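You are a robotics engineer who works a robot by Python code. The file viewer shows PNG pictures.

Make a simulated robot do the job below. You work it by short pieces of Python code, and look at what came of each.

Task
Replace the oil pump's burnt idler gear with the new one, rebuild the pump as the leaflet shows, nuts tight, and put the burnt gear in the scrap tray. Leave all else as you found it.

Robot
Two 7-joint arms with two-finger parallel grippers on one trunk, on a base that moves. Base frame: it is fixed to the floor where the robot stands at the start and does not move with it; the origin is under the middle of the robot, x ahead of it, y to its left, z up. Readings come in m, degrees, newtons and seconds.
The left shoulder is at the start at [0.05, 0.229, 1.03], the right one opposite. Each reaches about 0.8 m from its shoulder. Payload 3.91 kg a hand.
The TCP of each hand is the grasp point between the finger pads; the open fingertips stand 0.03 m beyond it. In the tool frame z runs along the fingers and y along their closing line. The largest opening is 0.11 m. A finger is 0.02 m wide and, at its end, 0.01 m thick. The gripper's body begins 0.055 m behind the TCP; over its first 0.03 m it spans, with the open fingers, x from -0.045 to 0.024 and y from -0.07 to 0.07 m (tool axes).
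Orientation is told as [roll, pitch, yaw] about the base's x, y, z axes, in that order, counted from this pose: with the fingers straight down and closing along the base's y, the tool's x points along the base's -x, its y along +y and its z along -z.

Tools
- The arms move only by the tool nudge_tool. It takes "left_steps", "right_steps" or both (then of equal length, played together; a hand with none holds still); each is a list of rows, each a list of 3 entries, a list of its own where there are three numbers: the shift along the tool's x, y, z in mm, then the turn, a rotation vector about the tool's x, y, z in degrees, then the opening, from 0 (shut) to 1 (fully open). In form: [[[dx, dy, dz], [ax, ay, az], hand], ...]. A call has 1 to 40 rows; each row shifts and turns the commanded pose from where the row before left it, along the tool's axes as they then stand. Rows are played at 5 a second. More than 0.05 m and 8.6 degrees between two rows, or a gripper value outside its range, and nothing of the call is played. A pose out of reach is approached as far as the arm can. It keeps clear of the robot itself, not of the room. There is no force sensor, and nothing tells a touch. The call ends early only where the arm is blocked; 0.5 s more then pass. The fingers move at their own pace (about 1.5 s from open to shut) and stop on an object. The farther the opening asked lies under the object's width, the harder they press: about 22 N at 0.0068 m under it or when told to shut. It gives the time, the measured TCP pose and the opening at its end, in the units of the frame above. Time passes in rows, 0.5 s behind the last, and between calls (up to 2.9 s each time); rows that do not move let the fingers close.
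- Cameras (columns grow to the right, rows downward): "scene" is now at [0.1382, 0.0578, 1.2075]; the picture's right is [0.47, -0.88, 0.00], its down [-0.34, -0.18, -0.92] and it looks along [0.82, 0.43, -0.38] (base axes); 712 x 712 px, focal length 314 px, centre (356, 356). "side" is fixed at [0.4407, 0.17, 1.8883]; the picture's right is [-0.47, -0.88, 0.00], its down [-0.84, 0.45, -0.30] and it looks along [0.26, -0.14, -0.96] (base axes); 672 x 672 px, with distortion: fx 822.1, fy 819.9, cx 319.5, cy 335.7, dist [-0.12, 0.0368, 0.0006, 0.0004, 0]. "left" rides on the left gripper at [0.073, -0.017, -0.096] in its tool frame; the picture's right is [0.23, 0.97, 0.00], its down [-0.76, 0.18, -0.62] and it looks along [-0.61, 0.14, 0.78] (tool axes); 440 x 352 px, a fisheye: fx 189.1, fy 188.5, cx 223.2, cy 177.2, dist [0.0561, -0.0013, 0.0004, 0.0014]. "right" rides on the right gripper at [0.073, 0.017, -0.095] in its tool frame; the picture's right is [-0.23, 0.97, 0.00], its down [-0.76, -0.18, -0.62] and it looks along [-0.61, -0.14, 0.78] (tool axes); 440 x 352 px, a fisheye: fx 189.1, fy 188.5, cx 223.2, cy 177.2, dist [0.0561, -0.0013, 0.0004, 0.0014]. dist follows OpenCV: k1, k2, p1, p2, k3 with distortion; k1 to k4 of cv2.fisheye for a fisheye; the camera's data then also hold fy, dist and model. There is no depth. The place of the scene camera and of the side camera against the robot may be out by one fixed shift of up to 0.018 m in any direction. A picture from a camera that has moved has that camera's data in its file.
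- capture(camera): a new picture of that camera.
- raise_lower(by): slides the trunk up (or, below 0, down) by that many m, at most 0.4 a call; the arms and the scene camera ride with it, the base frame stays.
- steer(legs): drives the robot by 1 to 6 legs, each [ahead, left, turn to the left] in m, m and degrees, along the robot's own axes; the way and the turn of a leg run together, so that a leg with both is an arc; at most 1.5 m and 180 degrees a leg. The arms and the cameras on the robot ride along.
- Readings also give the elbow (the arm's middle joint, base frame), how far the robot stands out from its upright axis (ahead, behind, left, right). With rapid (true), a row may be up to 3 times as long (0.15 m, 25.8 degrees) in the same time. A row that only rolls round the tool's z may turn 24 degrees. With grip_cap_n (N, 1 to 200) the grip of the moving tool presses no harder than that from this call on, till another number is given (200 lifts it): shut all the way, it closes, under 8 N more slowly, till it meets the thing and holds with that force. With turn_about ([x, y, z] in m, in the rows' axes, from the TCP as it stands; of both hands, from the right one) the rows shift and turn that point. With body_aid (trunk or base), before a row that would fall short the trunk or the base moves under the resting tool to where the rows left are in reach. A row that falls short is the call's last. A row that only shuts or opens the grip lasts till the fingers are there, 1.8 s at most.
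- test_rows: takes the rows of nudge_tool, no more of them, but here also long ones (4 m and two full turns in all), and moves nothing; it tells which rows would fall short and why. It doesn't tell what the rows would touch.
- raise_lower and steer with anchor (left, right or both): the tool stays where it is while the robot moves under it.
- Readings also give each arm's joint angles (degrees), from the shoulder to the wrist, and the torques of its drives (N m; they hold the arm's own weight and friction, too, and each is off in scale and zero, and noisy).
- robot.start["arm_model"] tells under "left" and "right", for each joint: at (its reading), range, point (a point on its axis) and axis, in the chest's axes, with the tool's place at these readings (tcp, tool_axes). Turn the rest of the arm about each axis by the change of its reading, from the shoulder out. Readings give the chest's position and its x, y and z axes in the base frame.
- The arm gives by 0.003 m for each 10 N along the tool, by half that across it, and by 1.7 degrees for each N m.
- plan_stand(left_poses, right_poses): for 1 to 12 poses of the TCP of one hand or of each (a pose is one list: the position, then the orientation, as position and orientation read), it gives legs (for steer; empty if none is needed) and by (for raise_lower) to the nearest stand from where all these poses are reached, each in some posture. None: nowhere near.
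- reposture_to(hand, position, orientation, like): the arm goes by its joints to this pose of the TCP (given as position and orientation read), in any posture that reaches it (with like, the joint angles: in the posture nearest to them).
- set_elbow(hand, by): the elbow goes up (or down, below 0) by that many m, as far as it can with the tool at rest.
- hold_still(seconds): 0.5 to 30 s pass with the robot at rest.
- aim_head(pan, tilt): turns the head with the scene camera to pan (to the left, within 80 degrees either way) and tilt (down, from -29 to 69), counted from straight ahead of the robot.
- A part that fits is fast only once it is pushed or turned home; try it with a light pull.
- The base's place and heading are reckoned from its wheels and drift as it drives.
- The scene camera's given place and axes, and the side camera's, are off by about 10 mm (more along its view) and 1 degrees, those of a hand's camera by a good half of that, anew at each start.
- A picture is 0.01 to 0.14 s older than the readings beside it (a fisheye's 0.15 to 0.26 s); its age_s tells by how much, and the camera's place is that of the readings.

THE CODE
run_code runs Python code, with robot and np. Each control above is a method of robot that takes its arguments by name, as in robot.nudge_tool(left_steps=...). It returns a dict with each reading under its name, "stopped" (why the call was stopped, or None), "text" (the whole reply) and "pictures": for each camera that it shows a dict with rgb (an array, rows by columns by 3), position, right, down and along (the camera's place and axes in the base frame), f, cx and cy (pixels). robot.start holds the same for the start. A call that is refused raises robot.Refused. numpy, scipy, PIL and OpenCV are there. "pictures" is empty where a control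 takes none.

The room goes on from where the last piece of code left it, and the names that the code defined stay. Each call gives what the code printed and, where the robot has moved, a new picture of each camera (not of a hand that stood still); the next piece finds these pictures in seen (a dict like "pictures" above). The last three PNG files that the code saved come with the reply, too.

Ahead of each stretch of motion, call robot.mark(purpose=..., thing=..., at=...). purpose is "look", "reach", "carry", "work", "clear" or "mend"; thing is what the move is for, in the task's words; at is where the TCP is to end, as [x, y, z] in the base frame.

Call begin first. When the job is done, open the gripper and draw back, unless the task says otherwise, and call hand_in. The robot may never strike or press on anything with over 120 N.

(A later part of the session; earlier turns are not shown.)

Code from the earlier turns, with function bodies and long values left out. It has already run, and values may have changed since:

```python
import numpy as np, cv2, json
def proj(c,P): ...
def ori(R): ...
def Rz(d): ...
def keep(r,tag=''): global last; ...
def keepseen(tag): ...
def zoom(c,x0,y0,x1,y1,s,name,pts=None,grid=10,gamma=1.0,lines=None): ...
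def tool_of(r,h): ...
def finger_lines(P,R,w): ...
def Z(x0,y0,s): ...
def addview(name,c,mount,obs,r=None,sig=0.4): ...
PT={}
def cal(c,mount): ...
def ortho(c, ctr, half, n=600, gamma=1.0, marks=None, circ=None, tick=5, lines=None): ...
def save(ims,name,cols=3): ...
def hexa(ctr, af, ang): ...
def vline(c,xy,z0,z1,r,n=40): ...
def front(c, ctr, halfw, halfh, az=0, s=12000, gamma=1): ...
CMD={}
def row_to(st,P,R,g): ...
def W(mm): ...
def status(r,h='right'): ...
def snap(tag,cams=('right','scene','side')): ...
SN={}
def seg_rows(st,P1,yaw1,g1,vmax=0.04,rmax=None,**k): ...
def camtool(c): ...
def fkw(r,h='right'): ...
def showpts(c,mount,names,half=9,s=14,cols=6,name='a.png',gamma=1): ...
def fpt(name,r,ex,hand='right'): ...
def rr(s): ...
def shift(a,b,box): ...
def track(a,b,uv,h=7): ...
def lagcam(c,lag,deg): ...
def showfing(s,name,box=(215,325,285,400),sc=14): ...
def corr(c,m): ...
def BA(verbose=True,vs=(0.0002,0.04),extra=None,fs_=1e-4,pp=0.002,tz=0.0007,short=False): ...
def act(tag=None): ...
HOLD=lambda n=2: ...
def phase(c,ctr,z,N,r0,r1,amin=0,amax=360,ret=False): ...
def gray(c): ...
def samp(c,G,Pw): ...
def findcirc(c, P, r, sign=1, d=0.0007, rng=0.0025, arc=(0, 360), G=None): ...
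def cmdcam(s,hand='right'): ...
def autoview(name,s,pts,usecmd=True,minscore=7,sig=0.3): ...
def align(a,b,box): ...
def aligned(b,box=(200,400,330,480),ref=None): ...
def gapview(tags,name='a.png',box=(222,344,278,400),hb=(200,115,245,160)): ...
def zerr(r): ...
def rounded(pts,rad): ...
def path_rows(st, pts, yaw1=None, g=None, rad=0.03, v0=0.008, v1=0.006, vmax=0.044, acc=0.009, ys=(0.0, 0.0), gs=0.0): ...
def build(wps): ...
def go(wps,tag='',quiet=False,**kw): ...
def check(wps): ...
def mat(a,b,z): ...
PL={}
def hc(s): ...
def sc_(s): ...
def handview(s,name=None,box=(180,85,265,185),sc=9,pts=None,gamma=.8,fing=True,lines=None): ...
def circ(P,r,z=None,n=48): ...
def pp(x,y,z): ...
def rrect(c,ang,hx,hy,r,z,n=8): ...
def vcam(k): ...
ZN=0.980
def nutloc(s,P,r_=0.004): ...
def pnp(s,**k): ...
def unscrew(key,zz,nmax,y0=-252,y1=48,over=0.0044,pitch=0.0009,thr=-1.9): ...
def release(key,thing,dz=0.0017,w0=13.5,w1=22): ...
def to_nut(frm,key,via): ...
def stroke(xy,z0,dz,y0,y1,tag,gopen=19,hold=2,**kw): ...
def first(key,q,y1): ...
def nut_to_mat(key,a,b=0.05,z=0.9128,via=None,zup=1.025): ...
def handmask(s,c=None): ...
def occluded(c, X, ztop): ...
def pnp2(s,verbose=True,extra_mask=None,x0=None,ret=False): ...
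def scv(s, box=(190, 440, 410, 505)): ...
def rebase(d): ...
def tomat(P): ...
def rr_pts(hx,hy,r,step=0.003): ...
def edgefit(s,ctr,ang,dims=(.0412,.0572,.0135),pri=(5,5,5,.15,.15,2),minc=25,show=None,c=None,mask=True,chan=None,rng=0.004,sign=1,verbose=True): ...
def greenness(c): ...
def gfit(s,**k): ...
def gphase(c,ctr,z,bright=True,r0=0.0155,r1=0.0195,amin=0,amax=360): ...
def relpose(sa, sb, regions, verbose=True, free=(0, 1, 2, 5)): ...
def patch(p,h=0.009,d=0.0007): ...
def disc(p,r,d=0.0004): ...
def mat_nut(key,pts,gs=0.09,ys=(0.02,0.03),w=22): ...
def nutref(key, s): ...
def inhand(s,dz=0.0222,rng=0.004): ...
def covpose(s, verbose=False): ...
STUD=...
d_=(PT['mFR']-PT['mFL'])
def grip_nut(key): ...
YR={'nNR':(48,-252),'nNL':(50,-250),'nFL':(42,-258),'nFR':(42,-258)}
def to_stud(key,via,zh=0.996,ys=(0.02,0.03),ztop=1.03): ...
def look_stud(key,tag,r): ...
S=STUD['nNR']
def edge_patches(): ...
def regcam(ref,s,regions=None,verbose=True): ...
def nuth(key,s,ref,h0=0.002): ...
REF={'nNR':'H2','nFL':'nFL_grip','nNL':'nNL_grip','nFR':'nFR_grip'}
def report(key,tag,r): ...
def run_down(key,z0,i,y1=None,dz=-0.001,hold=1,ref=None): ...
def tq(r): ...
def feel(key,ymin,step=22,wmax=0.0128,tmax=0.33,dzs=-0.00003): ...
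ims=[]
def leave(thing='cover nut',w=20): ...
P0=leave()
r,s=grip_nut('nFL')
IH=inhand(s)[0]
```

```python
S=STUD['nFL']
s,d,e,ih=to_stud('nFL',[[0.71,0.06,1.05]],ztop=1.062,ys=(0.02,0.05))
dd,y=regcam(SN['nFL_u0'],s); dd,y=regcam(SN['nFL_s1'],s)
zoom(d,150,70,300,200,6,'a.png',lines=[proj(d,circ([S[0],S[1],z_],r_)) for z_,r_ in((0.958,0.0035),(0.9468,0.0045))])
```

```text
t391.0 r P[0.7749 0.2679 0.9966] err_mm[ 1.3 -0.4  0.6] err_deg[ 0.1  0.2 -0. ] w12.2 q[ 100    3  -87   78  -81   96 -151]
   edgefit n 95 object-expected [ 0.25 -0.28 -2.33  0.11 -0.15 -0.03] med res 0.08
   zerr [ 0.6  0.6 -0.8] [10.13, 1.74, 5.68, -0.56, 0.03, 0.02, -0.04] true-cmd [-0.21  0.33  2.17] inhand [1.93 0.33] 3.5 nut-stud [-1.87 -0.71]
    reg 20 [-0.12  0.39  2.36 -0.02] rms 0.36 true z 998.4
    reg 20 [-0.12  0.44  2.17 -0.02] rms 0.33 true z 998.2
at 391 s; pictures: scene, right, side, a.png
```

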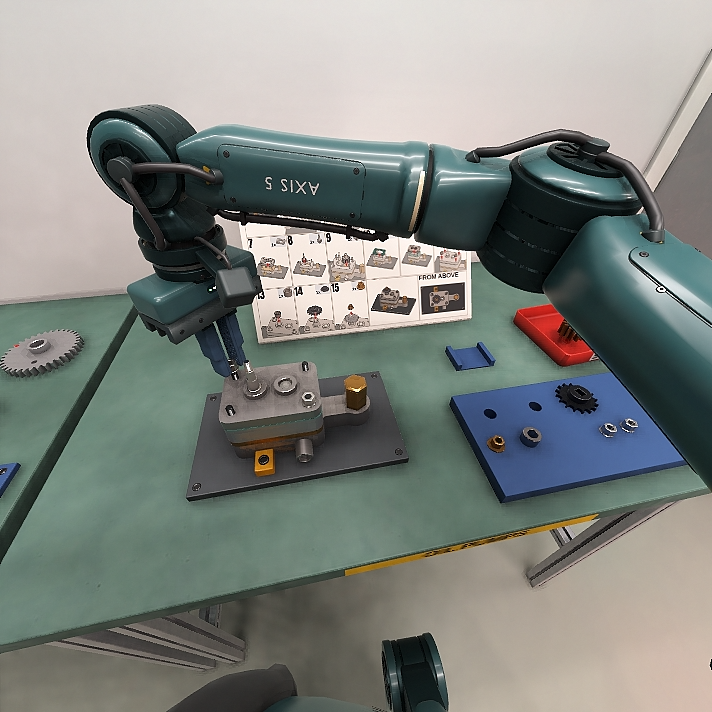

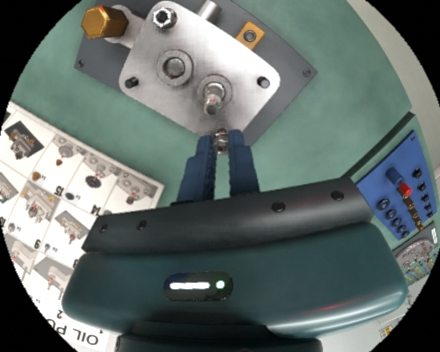

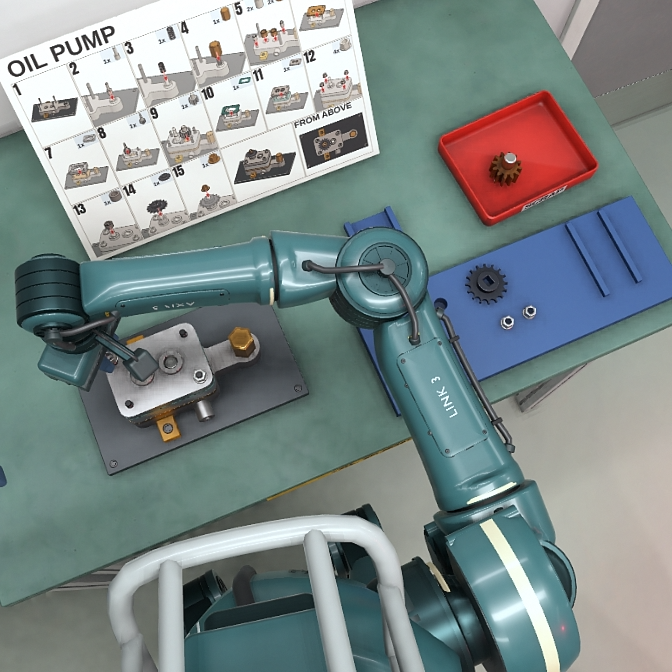

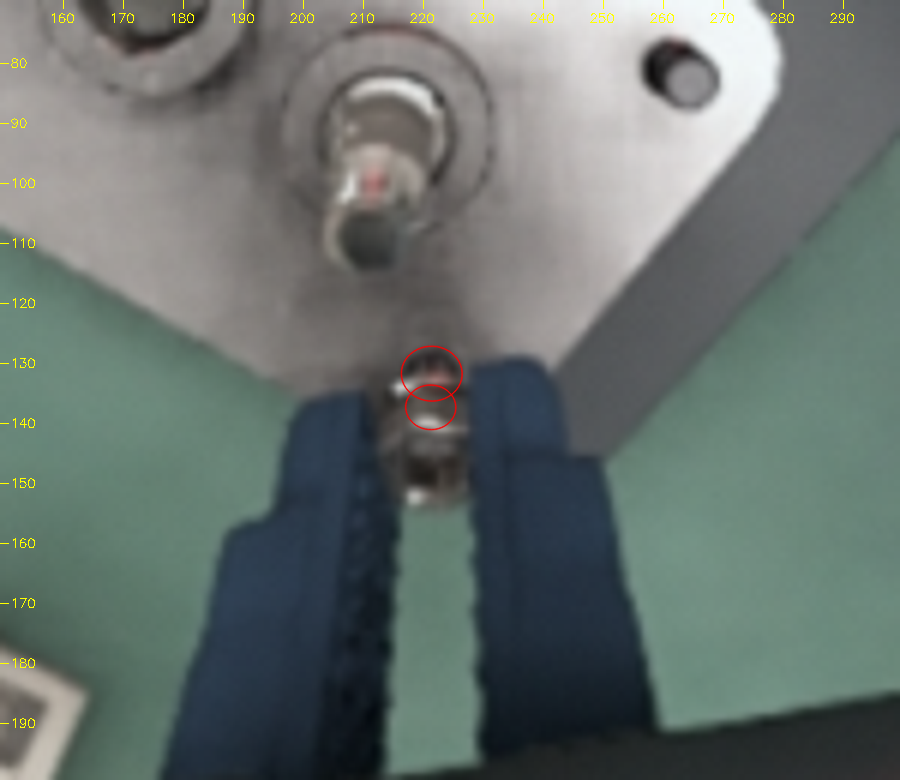

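```python
def start_nut(key,e,ih0):
    S=STUD[key]; st=CMD['right']; rebase([e[0],e[1],e[2]-0.8]); o=(st['R']@np.r_[ih0[0]-0.3,0,0])[:2]/1000*0.7
    xy=S[:2]-o
    r=go([dict(P=[*xy,0.9935],n=1),dict(P=[*xy,0.987],n=4),HOLD(1)],key+'_i',quiet=True); s,d,e,ih=look_stud(key,key+'_i',r)
    if e[2]>2.3 or r['stopped']: return None
    robot.mark(purpose='work',thing='cover nut',at=[S[0],S[1],ZN]); EZ[key]=e[2]
    zz=0.9838-max(e[2]+0.6,0)*0.001*0.6
    r=go([dict(P=[*xy,zz],n=2),dict(P=[S[0],S[1],zz-0.0008],yaw=YR[key][1],rmax=23.5),HOLD(1)],key+'_t0',quiet=True); s=report(key,key+'_t0',r); h,d,y=nuth(key,s,SN[REF[key]])
    return r,s,h,y
EZ={}
out=start_nut('nFL',e,IH)
save([handview(SN[k],None,box=(190,115,255,175),sc=7.5,fing=False) for k in ['nFL_i','nFL_t0'] if k in SN],'a.png',2)
```

```text
edgefit n 89 object-expected [ 1.21  0.46 -0.52  0.11 -0.49  0.03] med res 0.07
   zerr [-1.6 -3.5 -2.7] [9.78, 0.24, 5.91, -0.5, -0.02, -0.09, 0.0] true-cmd [-1.08 -0.45  0.17] inhand [1.08 0.29] 5.6 nut-stud [-1.91 -0.81]
nFL_t0 yaw -258 (err 0.4) z 0.9825 w12.2 zerr [1.1 1.6 2. ] [7.82, 1.1, 2.85, -1.18, 0.06, -0.11, 0.0] inhand [0.5 0.2] 7.6 
    reg 17 [ 0.01 -0.25  3.85  5.69] rms 0.40 true z 986.4
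    nut height 5.0 mm, across -0.2 (score 7.4)
at 396 s; pictures: scene, right, side, a.png
```

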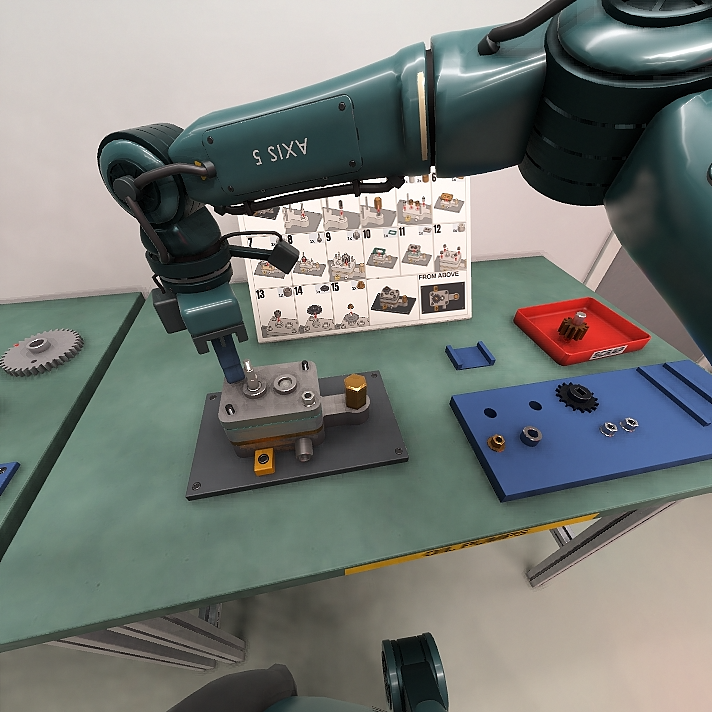

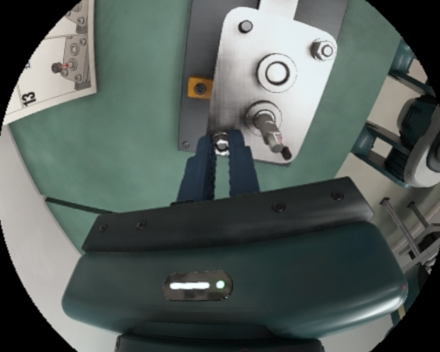

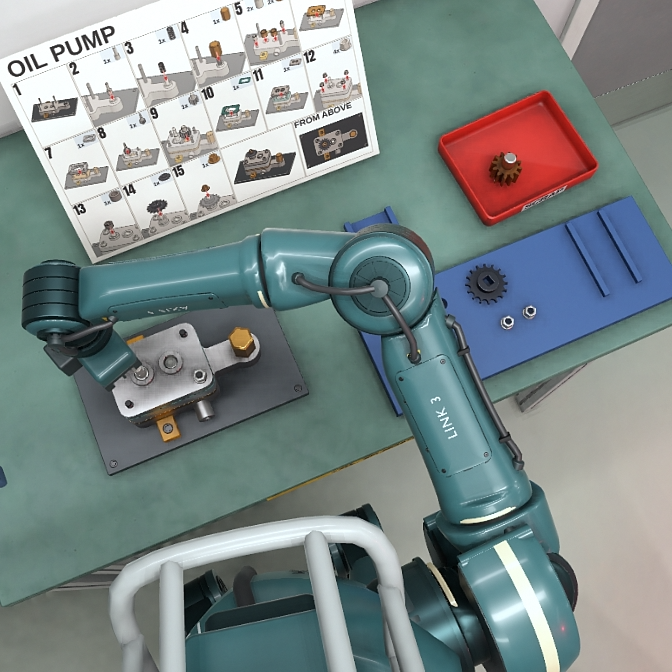

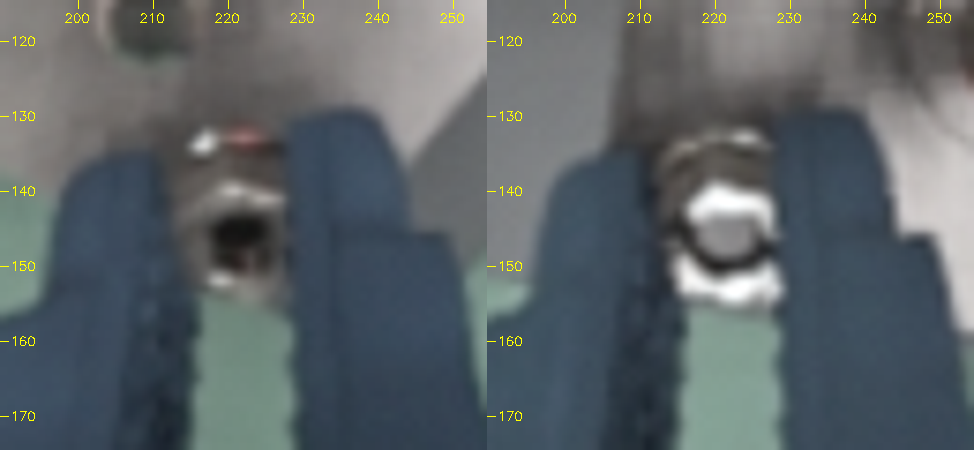

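```python
def stroke2(xy,z0,press,dz,y0,y1,tag,gopen=19,hold=1):
    yp=y0-min(23,y0-y1)
    return go([dict(g=W(gopen),n=1),dict(P=[xy[0],xy[1],z0],yaw=y0,rmax=23.5),HOLD(1),dict(g=0,n=1),dict(P=[xy[0],xy[1],z0-press],yaw=yp,rmax=23.5,n=1),dict(P=[xy[0],xy[1],z0-press+dz],yaw=y1,rmax=23.5)]+([HOLD(hold)] if hold else []),tag,quiet=True)
def run_down(key,z0,y1=None,press=0,dz=-0.001,hold=1,ref=None,y0=None):
    S=STUD[key]; ya,ye=YR[key]; t='%s_t%d'%(key,len([k for k in SN if k.startswith(key+'_t')]))
    r=stroke2(S[:2],z0,press,dz,ya if y0 is None else y0,ye if y1 is None else y1,t,hold=hold); s=report(key,t,r)
    if y1 is not None: return r,s,None,None
    h,d,y=nuth(key,s,SN[ref or REF[key]]); return r,s,h,y
r,s,h,y=run_down('nFL',0.9868,press=0.0015)
save([handview(SN[k],None,box=(190,115,255,175),sc=7.5,fing=False) for k in ['nFL_t0','nFL_t1'] if k in SN],'a.png',2)
```

```text
nFL_t1 yaw -258 (err -0.1) z 0.9843 w12.2 zerr [-2.1 -1.  -1.3] [9.25, 2.64, 3.61, -2.55, -0.24, 0.0, 0.04] inhand [1.3 0. ] 7.5 
    reg 17 [-0.54  0.22  0.9   0.9 ] rms 0.50 true z 985.2
    nut height 3.3 mm, across -0.2 (score 7.1)
at 403 s; pictures: scene, side, a.png
```

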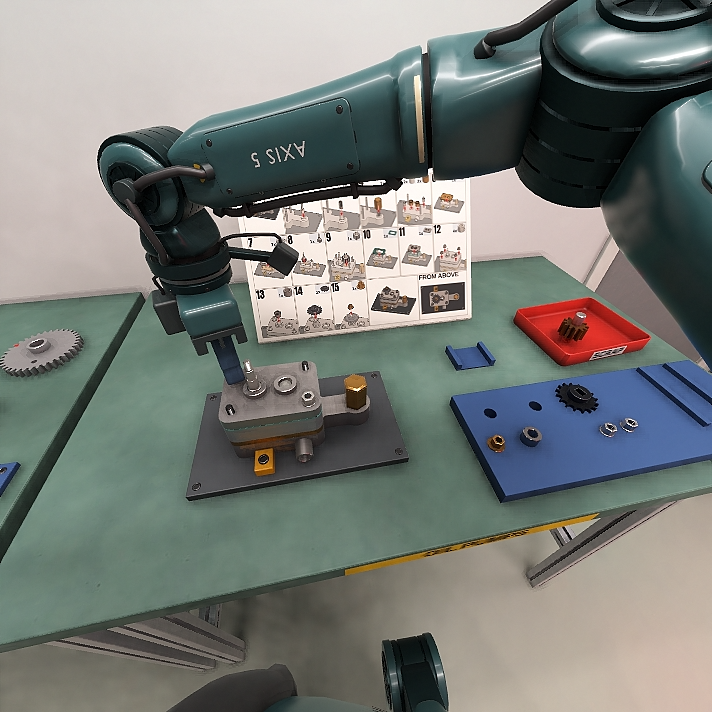

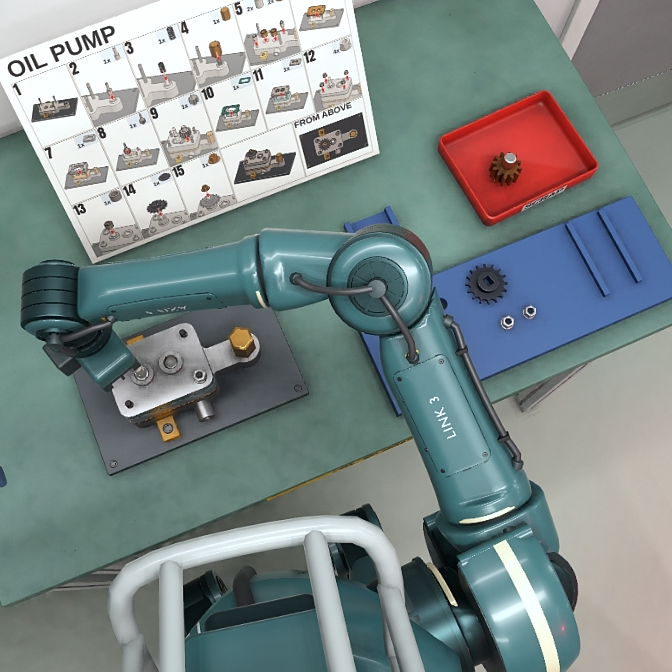

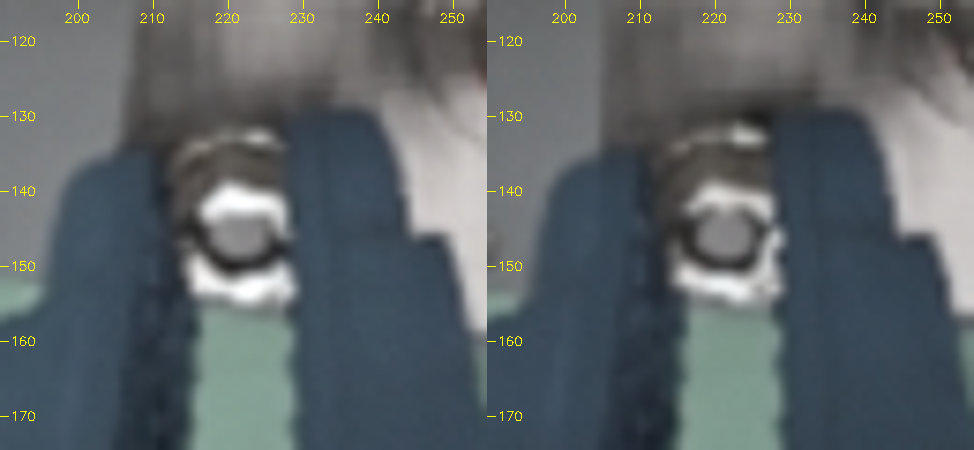

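```python
def ok(r): return 0.0115<r['right_gripper_width']<0.0128 and not r['stopped']
def run_free(key,h,ez=0.0,hstop=0.0009):
    while h>hstop:
        r,s,h2,y=run_down(key,0.982+h-ez*0.001)
        h=0.5*(h2+h-0.00104)
        if not ok(r): break
    return r,s,h
r,s,h=run_free('nFL',0.0034,ez=0.2); print(h)
save([handview(SN[k],None,box=(190,115,255,175),sc=7.5,fing=False) for k in ['nFL_t2','nFL_t3','nFL_t4'] if k in SN],'a.png',3)
```

```text
nFL_t2 yaw -258 (err -0.0) z 0.9842 w12.2 zerr [-4.  -1.7 -1.8] [9.97, 3.33, 4.66, -2.11, -0.21, -0.07, 0.02] inhand [1.4 0.1] 10.0 
    reg 17 [-0.51  0.8  -0.36  5.42] rms 0.40 true z 983.8
    nut height 2.8 mm, across -0.2 (score 9.9)
nFL_t3 yaw -258 (err 0.2) z 0.9834 w12.2 zerr [-2.3 -4.3 -2.7] [10.24, 2.67, 4.61, -3.05, -0.29, -0.08, 0.07] inhand [1.2 0.1] 9.9 
    reg 17 [-0.65  0.59 -0.67  1.2 ] rms 0.49 true z 982.7
    nut height 1.7 mm, across -0.5 (score 9.8)
nFL_t4 yaw -258 (err 0.2) z 0.9824 w14.0 zerr [-2.6 -3.5 -4.2] [10.04, 2.51, 5.2, -2.03, -0.09, -0.35, 0.14] inhand [-0.8  0.2] 11.0 
    reg 17 [ 0.02 -1.36 -0.88  5.81] rms 0.40 true z 981.6
    nut height 0.5 mm, across -0.5 (score 11.0)
0.0005378620958630278
at 425 s; pictures: scene, right, side, a.png
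```

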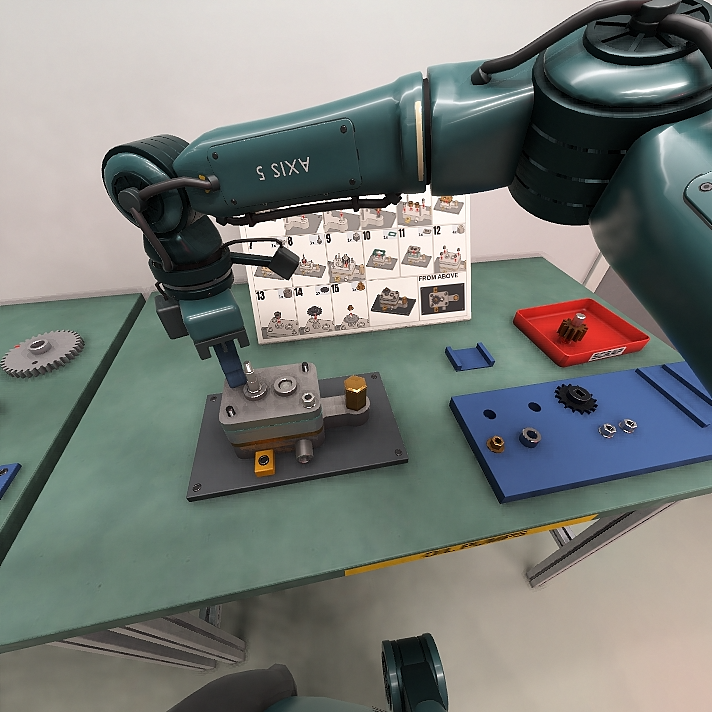

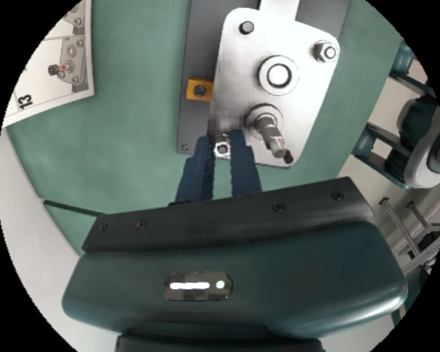

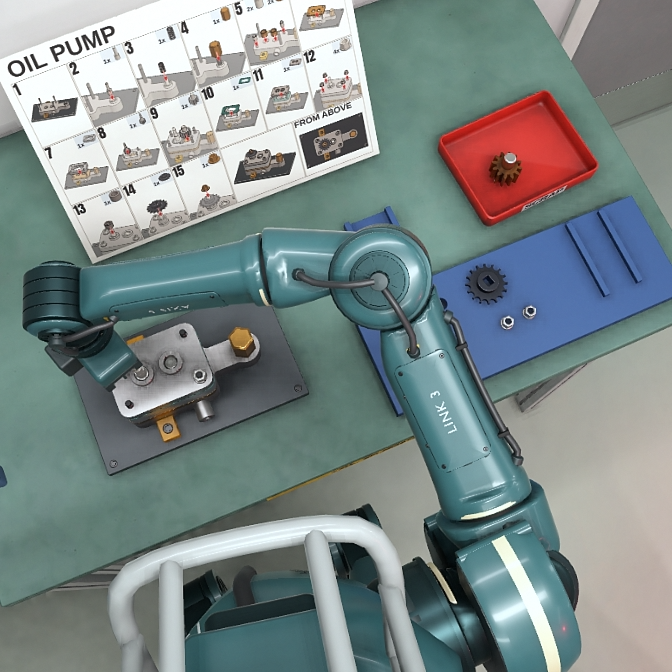

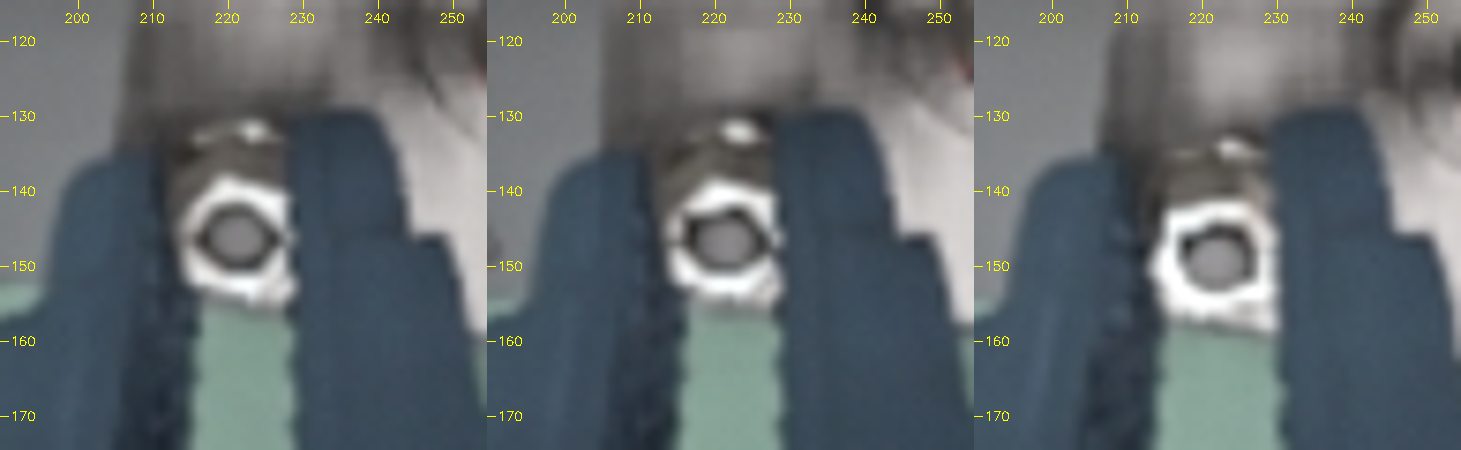

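```python
def hexph(d,S,z=0.9578):
    # yaw (mod 60) at which the fingers lie on the flats; from the bright top face's outline
    G=gray(d); q,_=findcirc(d,np.array([S[0],S[1],z]),0.004,1); a=np.radians(np.arange(0,360,3)); U=np.stack([np.cos(a),np.sin(a),0*a],1)
    g=np.mean([samp(d,G,q+U*r_) for r_ in (0.0062,0.0066,0.007)],0); F=((g-g.mean())*np.exp(6j*a)).mean()
    return (np.degrees(np.angle(F))/6)%60,abs(F)   # direction of the corners
for k in ['nFL_t2','nFL_t3','nFL_t4']:
    d,y=regcam(SN['nFL_grip'],SN[k],verbose=False); print(k,'hand yaw %.1f'%((-258+y[3])%60),hexph(d,S))
print(last["right joints allow a turn about the tool's z of"])
save([ortho(d,S,0.014,n=480,circ=[0.004,0.0075]),ortho(covpose(SN['nFL_grip'])[0],S,0.014,n=480,circ=[0.004,0.0075]),ortho(covpose(SN['nFL_over'])[0],S,0.014,n=480,circ=[0.004,0.0075])],'a.png',3)
```

```text
nFL_t2 hand yaw 47.4 (np.float64(53.565743642340465), np.float64(7.565818597500402))
nFL_t3 hand yaw 43.2 (np.float64(47.3667166197059), np.float64(4.734159302265967))
nFL_t4 hand yaw 47.8 (np.float64(18.87609065296751), np.float64(8.852740101617316))
[30.0, -320.0]
at 425 s; pictures: a.png
```

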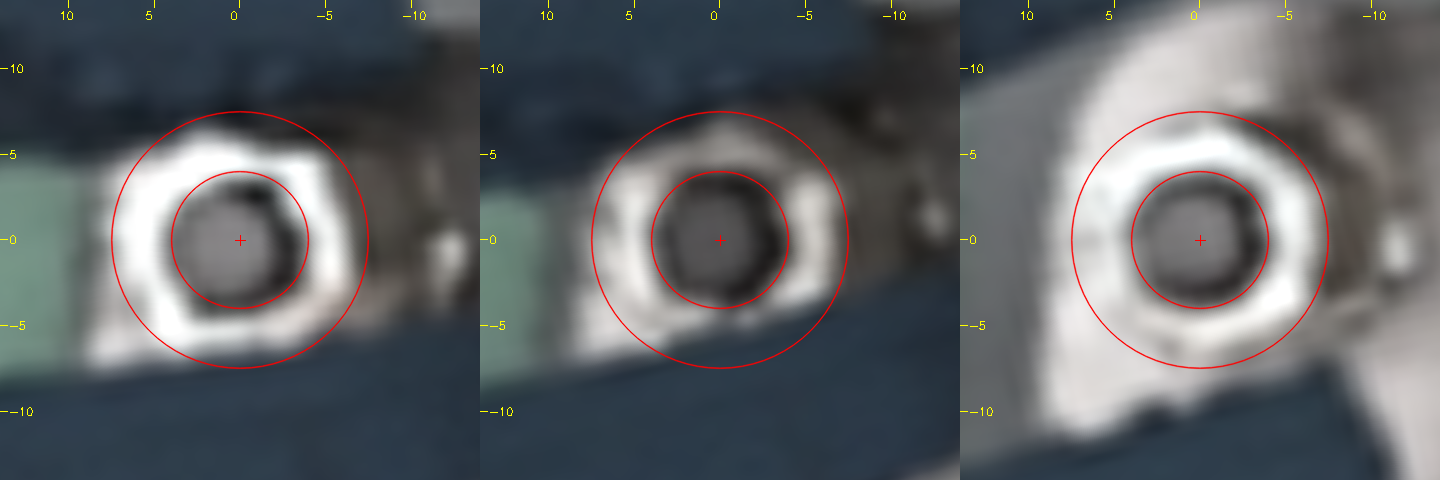

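```python
r=go([dict(g=W(19),n=1),dict(P=[S[0],S[1],0.9826],yaw=-166,rmax=23.5),HOLD(1),dict(g=0,n=1),dict(yaw=-184,n=3)],'nFL_t5',quiet=True); s=report('nFL','nFL_t5',r); tags=['nFL_t5']
if ok(r): r,hit,tg=feel('nFL',-270,step=15); tags+=tg
save([zoom(SN[k]['right'],203,124,241,164,9.5,None) for k in tags],'a.png',4)
```

```text
nFL_t5 yaw -184 (err 0.4) z 0.9826 w13.1 zerr [-2.4 -2.7 -1. ] [10.11, 2.36, 5.06, -1.51, 0.11, 0.09, 0.3] inhand [-0.   0.2] 9.5
at 428 s; pictures: scene, right, side, a.png
```

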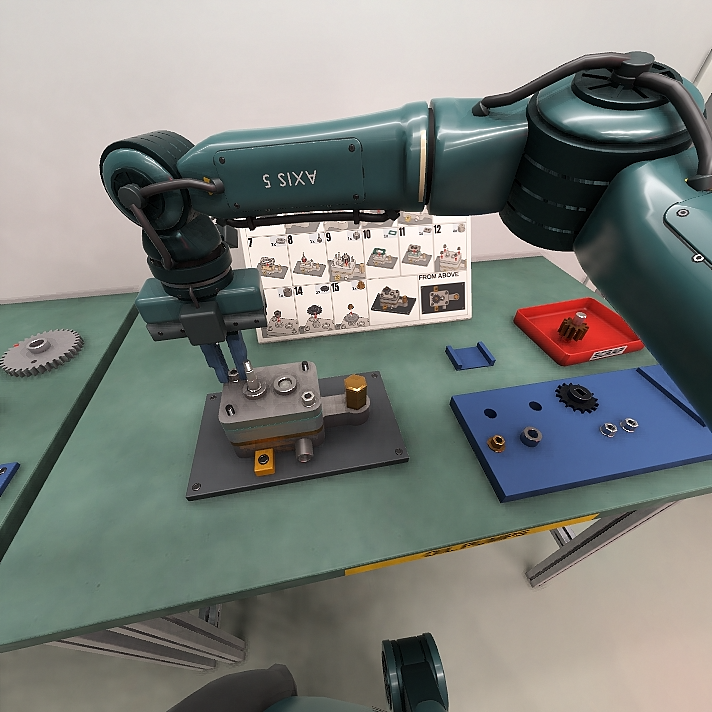

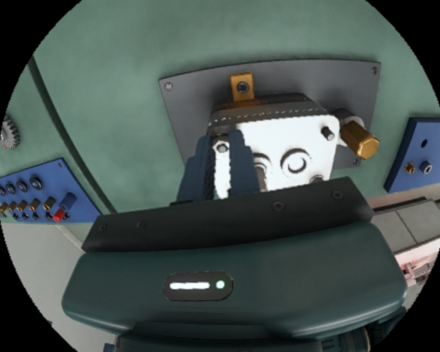

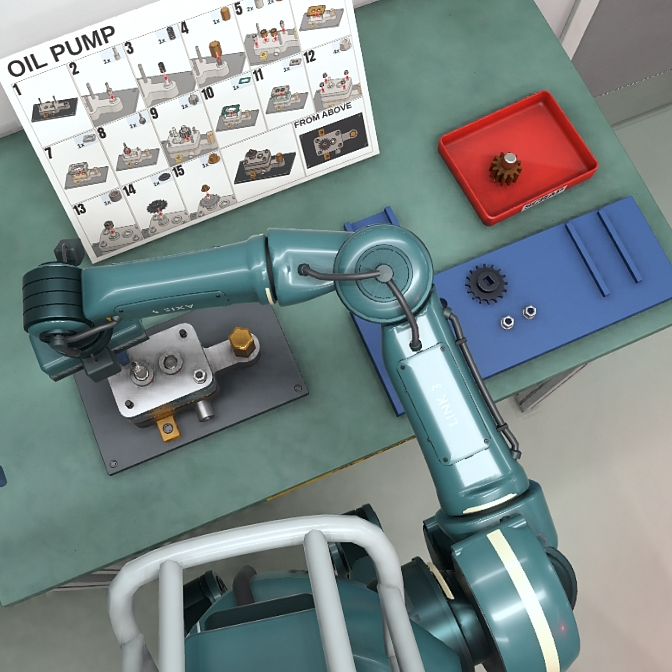

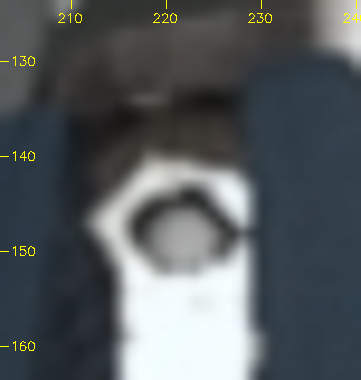

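```python
P0=leave(w=19)
rebase([0,0,-0.8])
s=mat_nut('nNL',[[P0[0],P0[1],1.062],[0.70,0.05,1.045]],gs=0.09,ys=(0.06,0.03))
q0,q=nutref('nNL',s)
zoom(s['side'],100,330,240,440,8,'c.png'); zoom(s['scene'],200,340,390,480,7,'b.png')
```

```text
t432.9 r P[ 0.6068 -0.1894  0.9242] err_mm[ 3.9 -0.8 -4.6] err_deg[0.  0.4 0.3] w22.3 q[101  94 -97 123 -88  94 -60]
[-4.6 -4.8 -5.9]
   at release [0.13 0.44] 7.6  now [-2.89 -0.47] 7.6
at 433 s; pictures: scene, right, side, a.png, c.png, b.png
```

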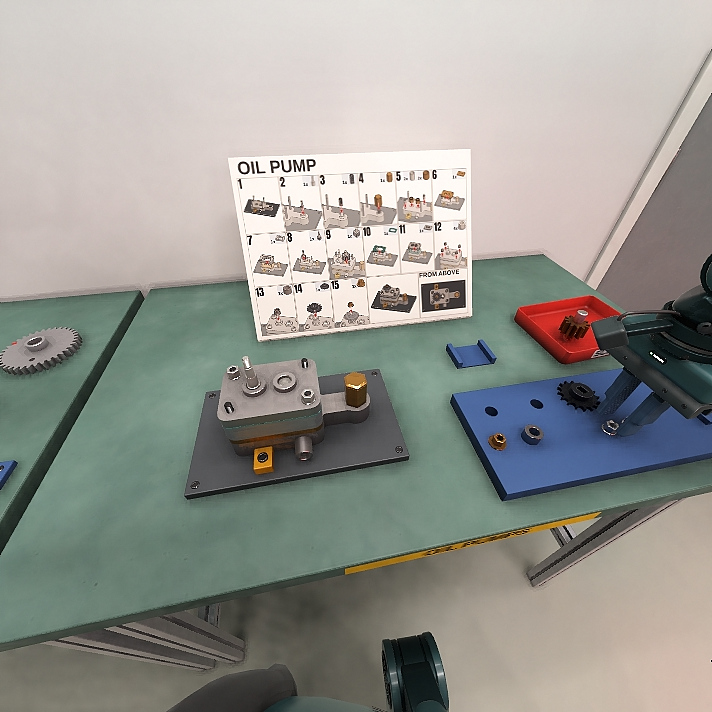

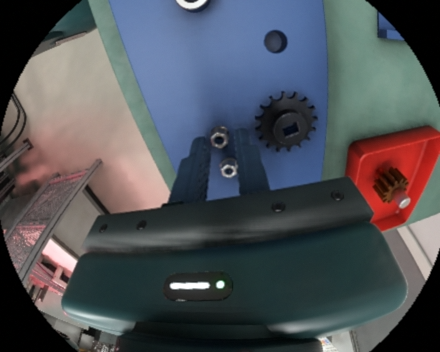

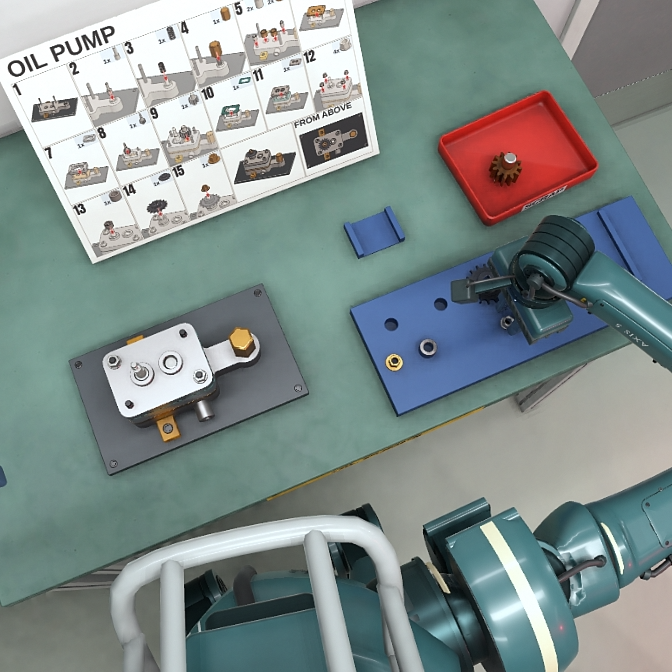

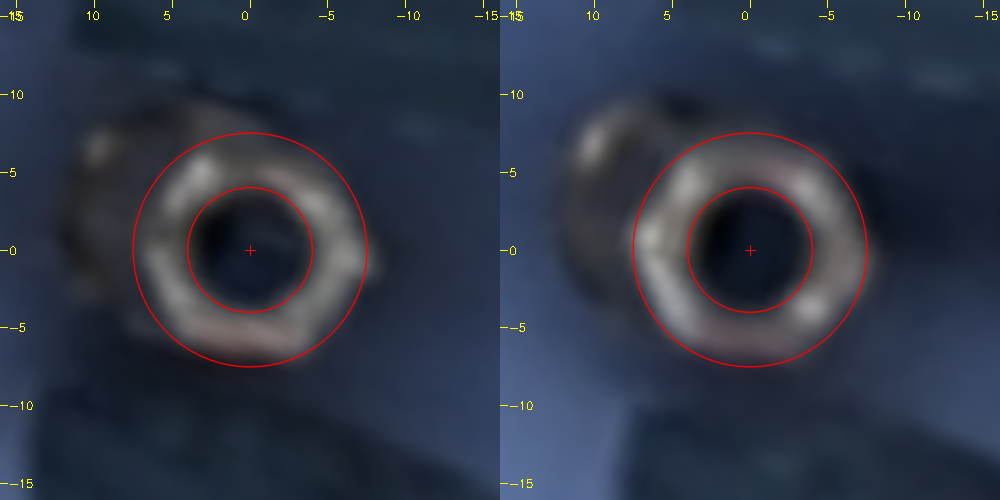

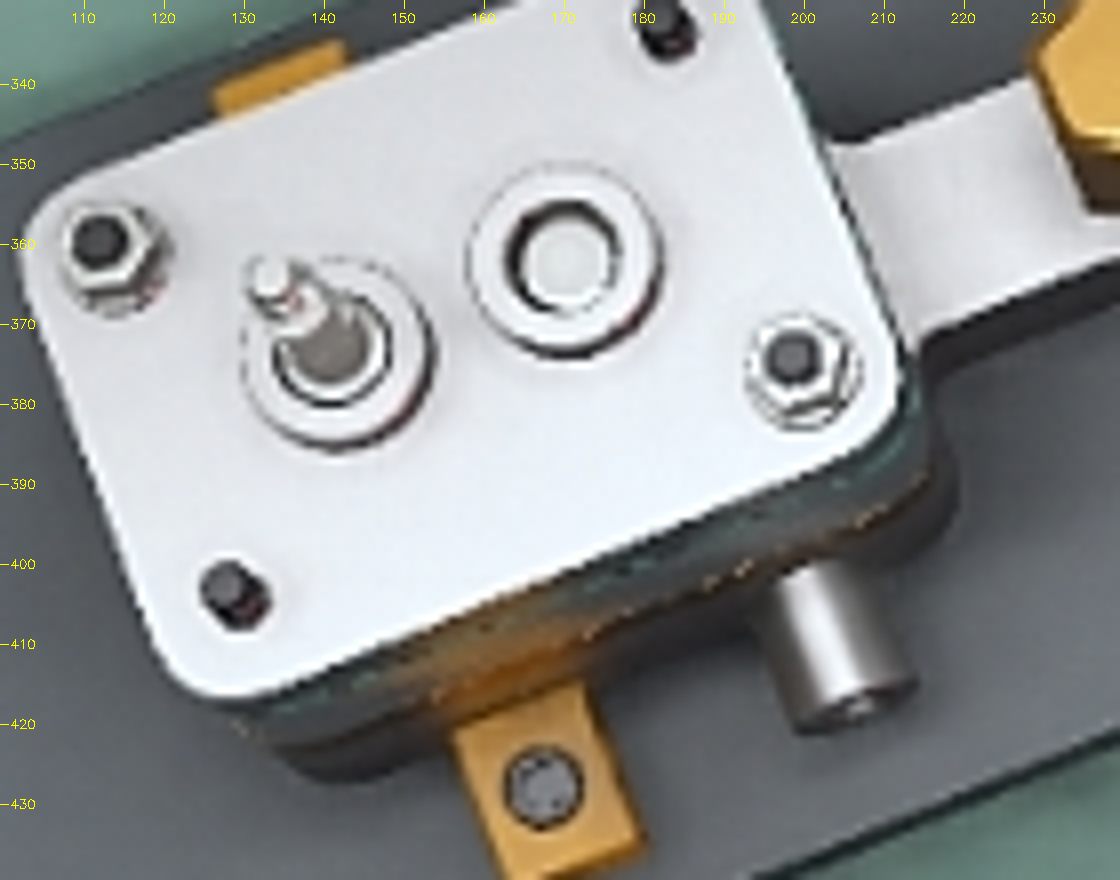

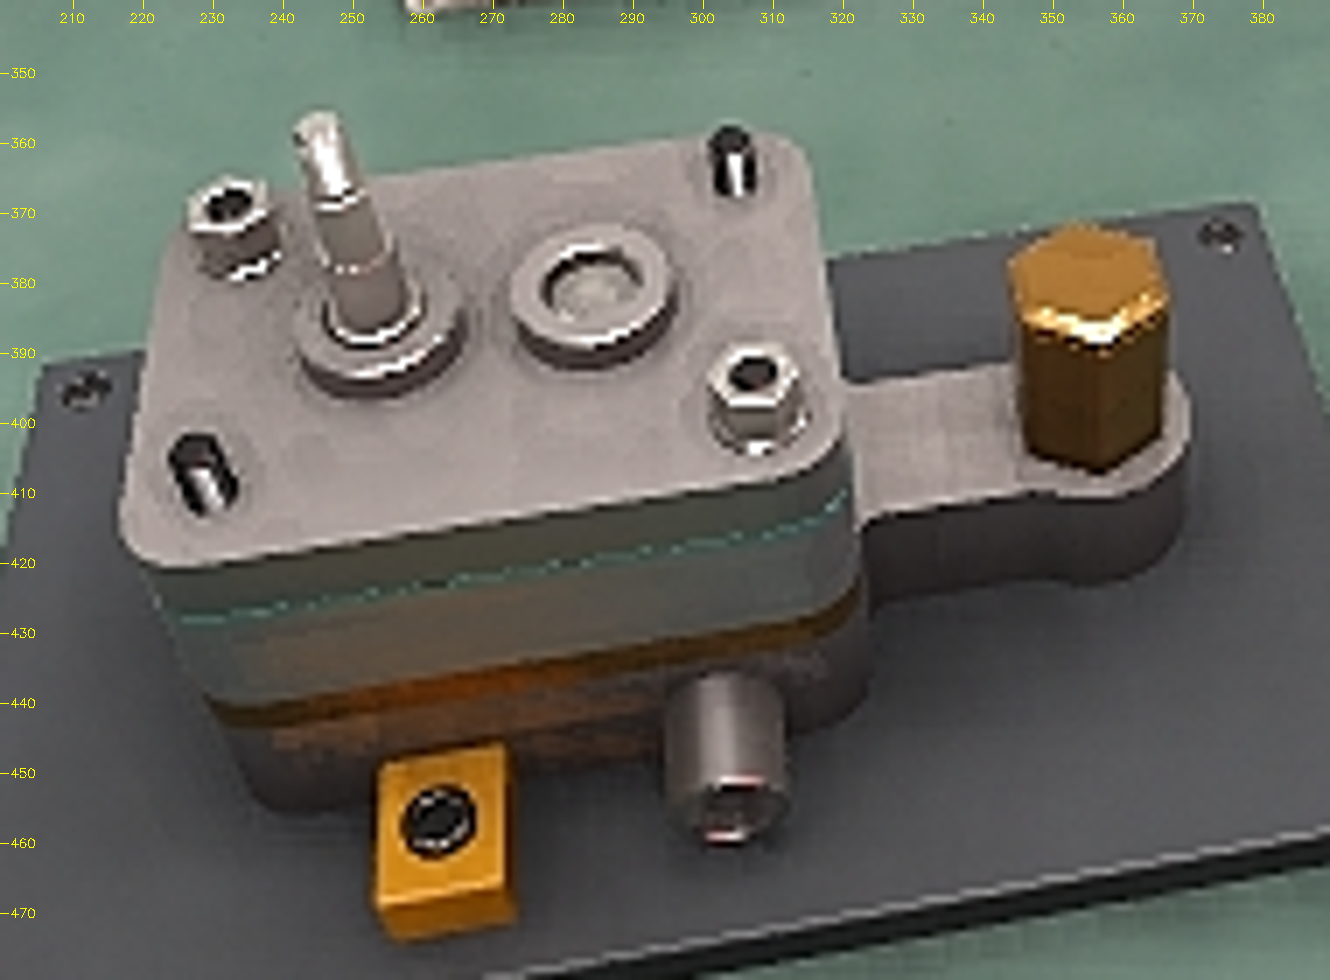

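```python
MAT2=[patch(PT['hole'],0.013),patch([0.6677,-0.1248,0.8799],0.013),patch([0.6211,-0.0803,0.896],0.013),patch([0.661,-0.1925,0.886],0.03,0.0012),patch([0.5999,-0.2204,0.889],0.011),patch([0.6029,-0.1886,0.889],0.011)]
MAT2+=[patch(PT['mNL']+d_*a) for a in (0.25,0.35,0.45,0.55)]+[patch(PT['mFL']+d_*a) for a in (0.25,0.35,0.45,0.55)]
for k in ['nFL_g','nFL_m','nNR_g']: relpose(SN[k],s,MAT2)
for dz in (0,0.003,0.0046):
    out=[]
    for key in ['nNL','nFR']:
        top=np.array([PL[key][0],PL[key][1],0.8913+dz]); q,sc=findcirc(hc(s),top,0.004,1,rng=0.005); out.append(q); print(key,dz,np.round((q-top)[:2]*1000,2),end=' ')
    print('dist',np.linalg.norm(out[0]-out[1])*1000)
for k in ['nFL_g','nFL_m']:
    out=[findcirc(hc(SN[k]),np.array([PL[key][0],PL[key][1],0.8913]),0.004,1,rng=0.005)[0] for key in ['nFL','nNL']]; print(k,np.linalg.norm(out[0]-out[1])*1000,np.round((out[1]-PL['nNL'])[:2]*1000,2))
```

```text
relpose 7 [ 1.81 -0.54 -5.72  0.31] rms 0.39
   relpose 7 [ 0.75 -2.36 -4.15 -0.01] rms 0.35
   relpose 4 [-2.1  -0.11 -5.66 -1.09] rms 0.37
nNL 0 [-2.77 -0.13] nFR 0 [-1.97 -1.45] dist 33.24691172500214
nNL 0.003 [-2.2  1.3] nFR 0.003 [-1.39  0.69] dist 32.54374822718904
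nNL 0.0046 [-1.88  2.11] nFR 0.0046 [-1.05  1.84] dist 32.205023676799016
nFL_g 31.12695302270146 [0.38 1.32]
nFL_m 31.161314286107725 [-1.03 -1.36]
at 433 s; pictures: none, as the robot has not moved
```

```python
rebase([1.85,-1.9,-4.9]); PL['nNL'][2]=0.9138; PL['nFR'][2]=0.9138
r,s=grip_nut('nNL'); IH=inhand(s)[0]
assert 0.0115<r['right_gripper_width']<0.0128
handview(s,'a.png',box=(180,105,265,185),sc=7)
```

```text
t434.4 r P[ 0.6048 -0.1873  0.9138] err_mm[1.9 1.3 0. ] err_deg[0.  0.  0.4] w12.3 q[100  94 -98 124 -89  92 -60]
[ 0.   0.5 -0.8] [3.23, -1.76, 5.31, -0.21, 0.12, 0.11, -0.02] inhand (array([0.1374, 0.0081]), np.float64(6.732582092285156))
at 434 s; pictures: scene, right, side, a.png
```

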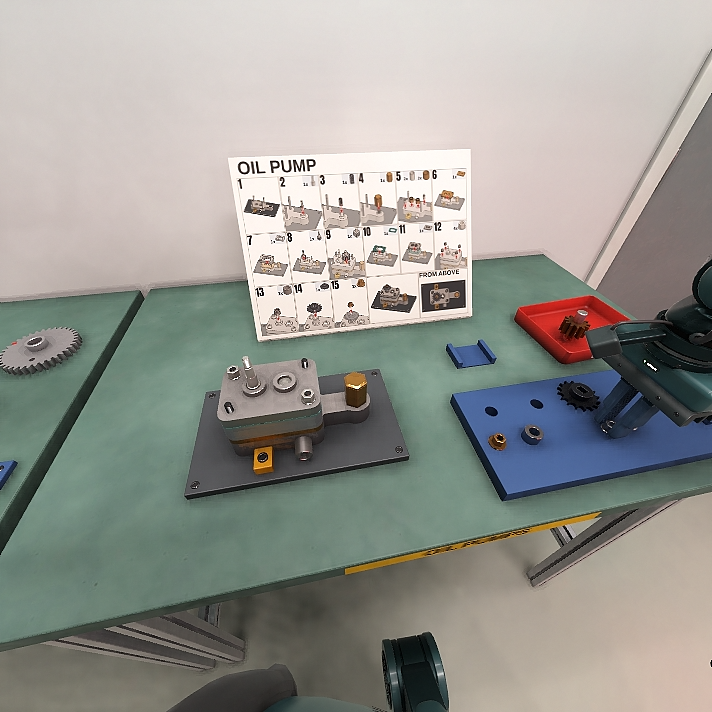

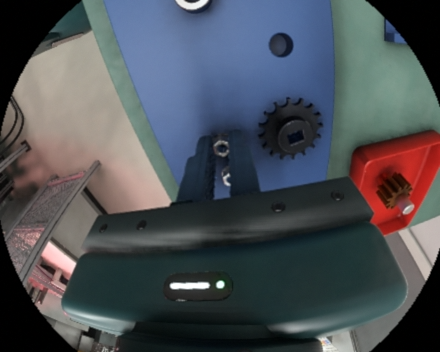

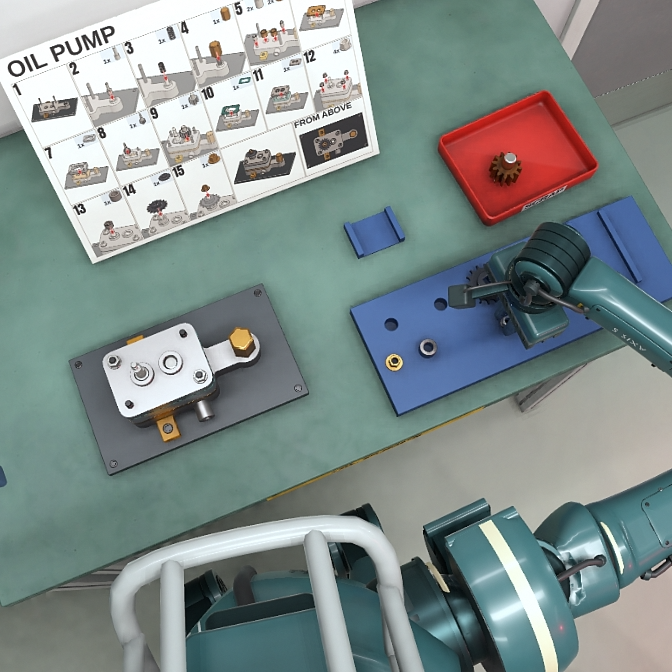

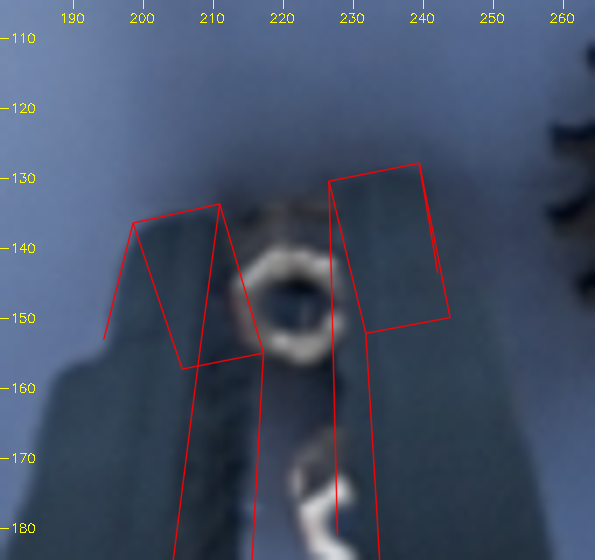

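```python
S=STUD['nNL']
s,d,e,ih=to_stud('nNL',[[0.665,0.05,1.04]],ztop=1.058,ys=(0.02,0.05))
dd,y=regcam(SN['nNL_u0'],s); dd,y=regcam(SN['nNL_u2'],s)
zoom(d,150,70,300,200,6,'a.png',lines=[proj(d,circ([S[0],S[1],z_],r_)) for z_,r_ in((0.958,0.0035),(0.9468,0.0045))])
```

```text
t439.5 r P[0.7173 0.2768 0.9995] err_mm[-0.4  3.1  3.5] err_deg[-0.1 -0.2  0.3] w12.2 q[ 101    5  -85   91  -79   96 -148]
   edgefit n 82 object-expected [ 1.52 -1.09 -5.19  0.08 -0.   -0.23] med res 0.06
   zerr [3.5 2.  3.1] [9.4, 1.52, 5.85, -0.88, 0.08, 0.1, 0.04] true-cmd [-1.7   1.03  5.12] inhand [0.98 0.35] 3.3 nut-stud [-2.61  0.5 ]
    reg 19 [-1.89  0.58  4.64  0.68] rms 0.39 true z 1000.6
    reg 19 [-2.07  0.68  5.07  0.65] rms 0.39 true z 1001.1
at 440 s; pictures: scene, right, side, a.png
```

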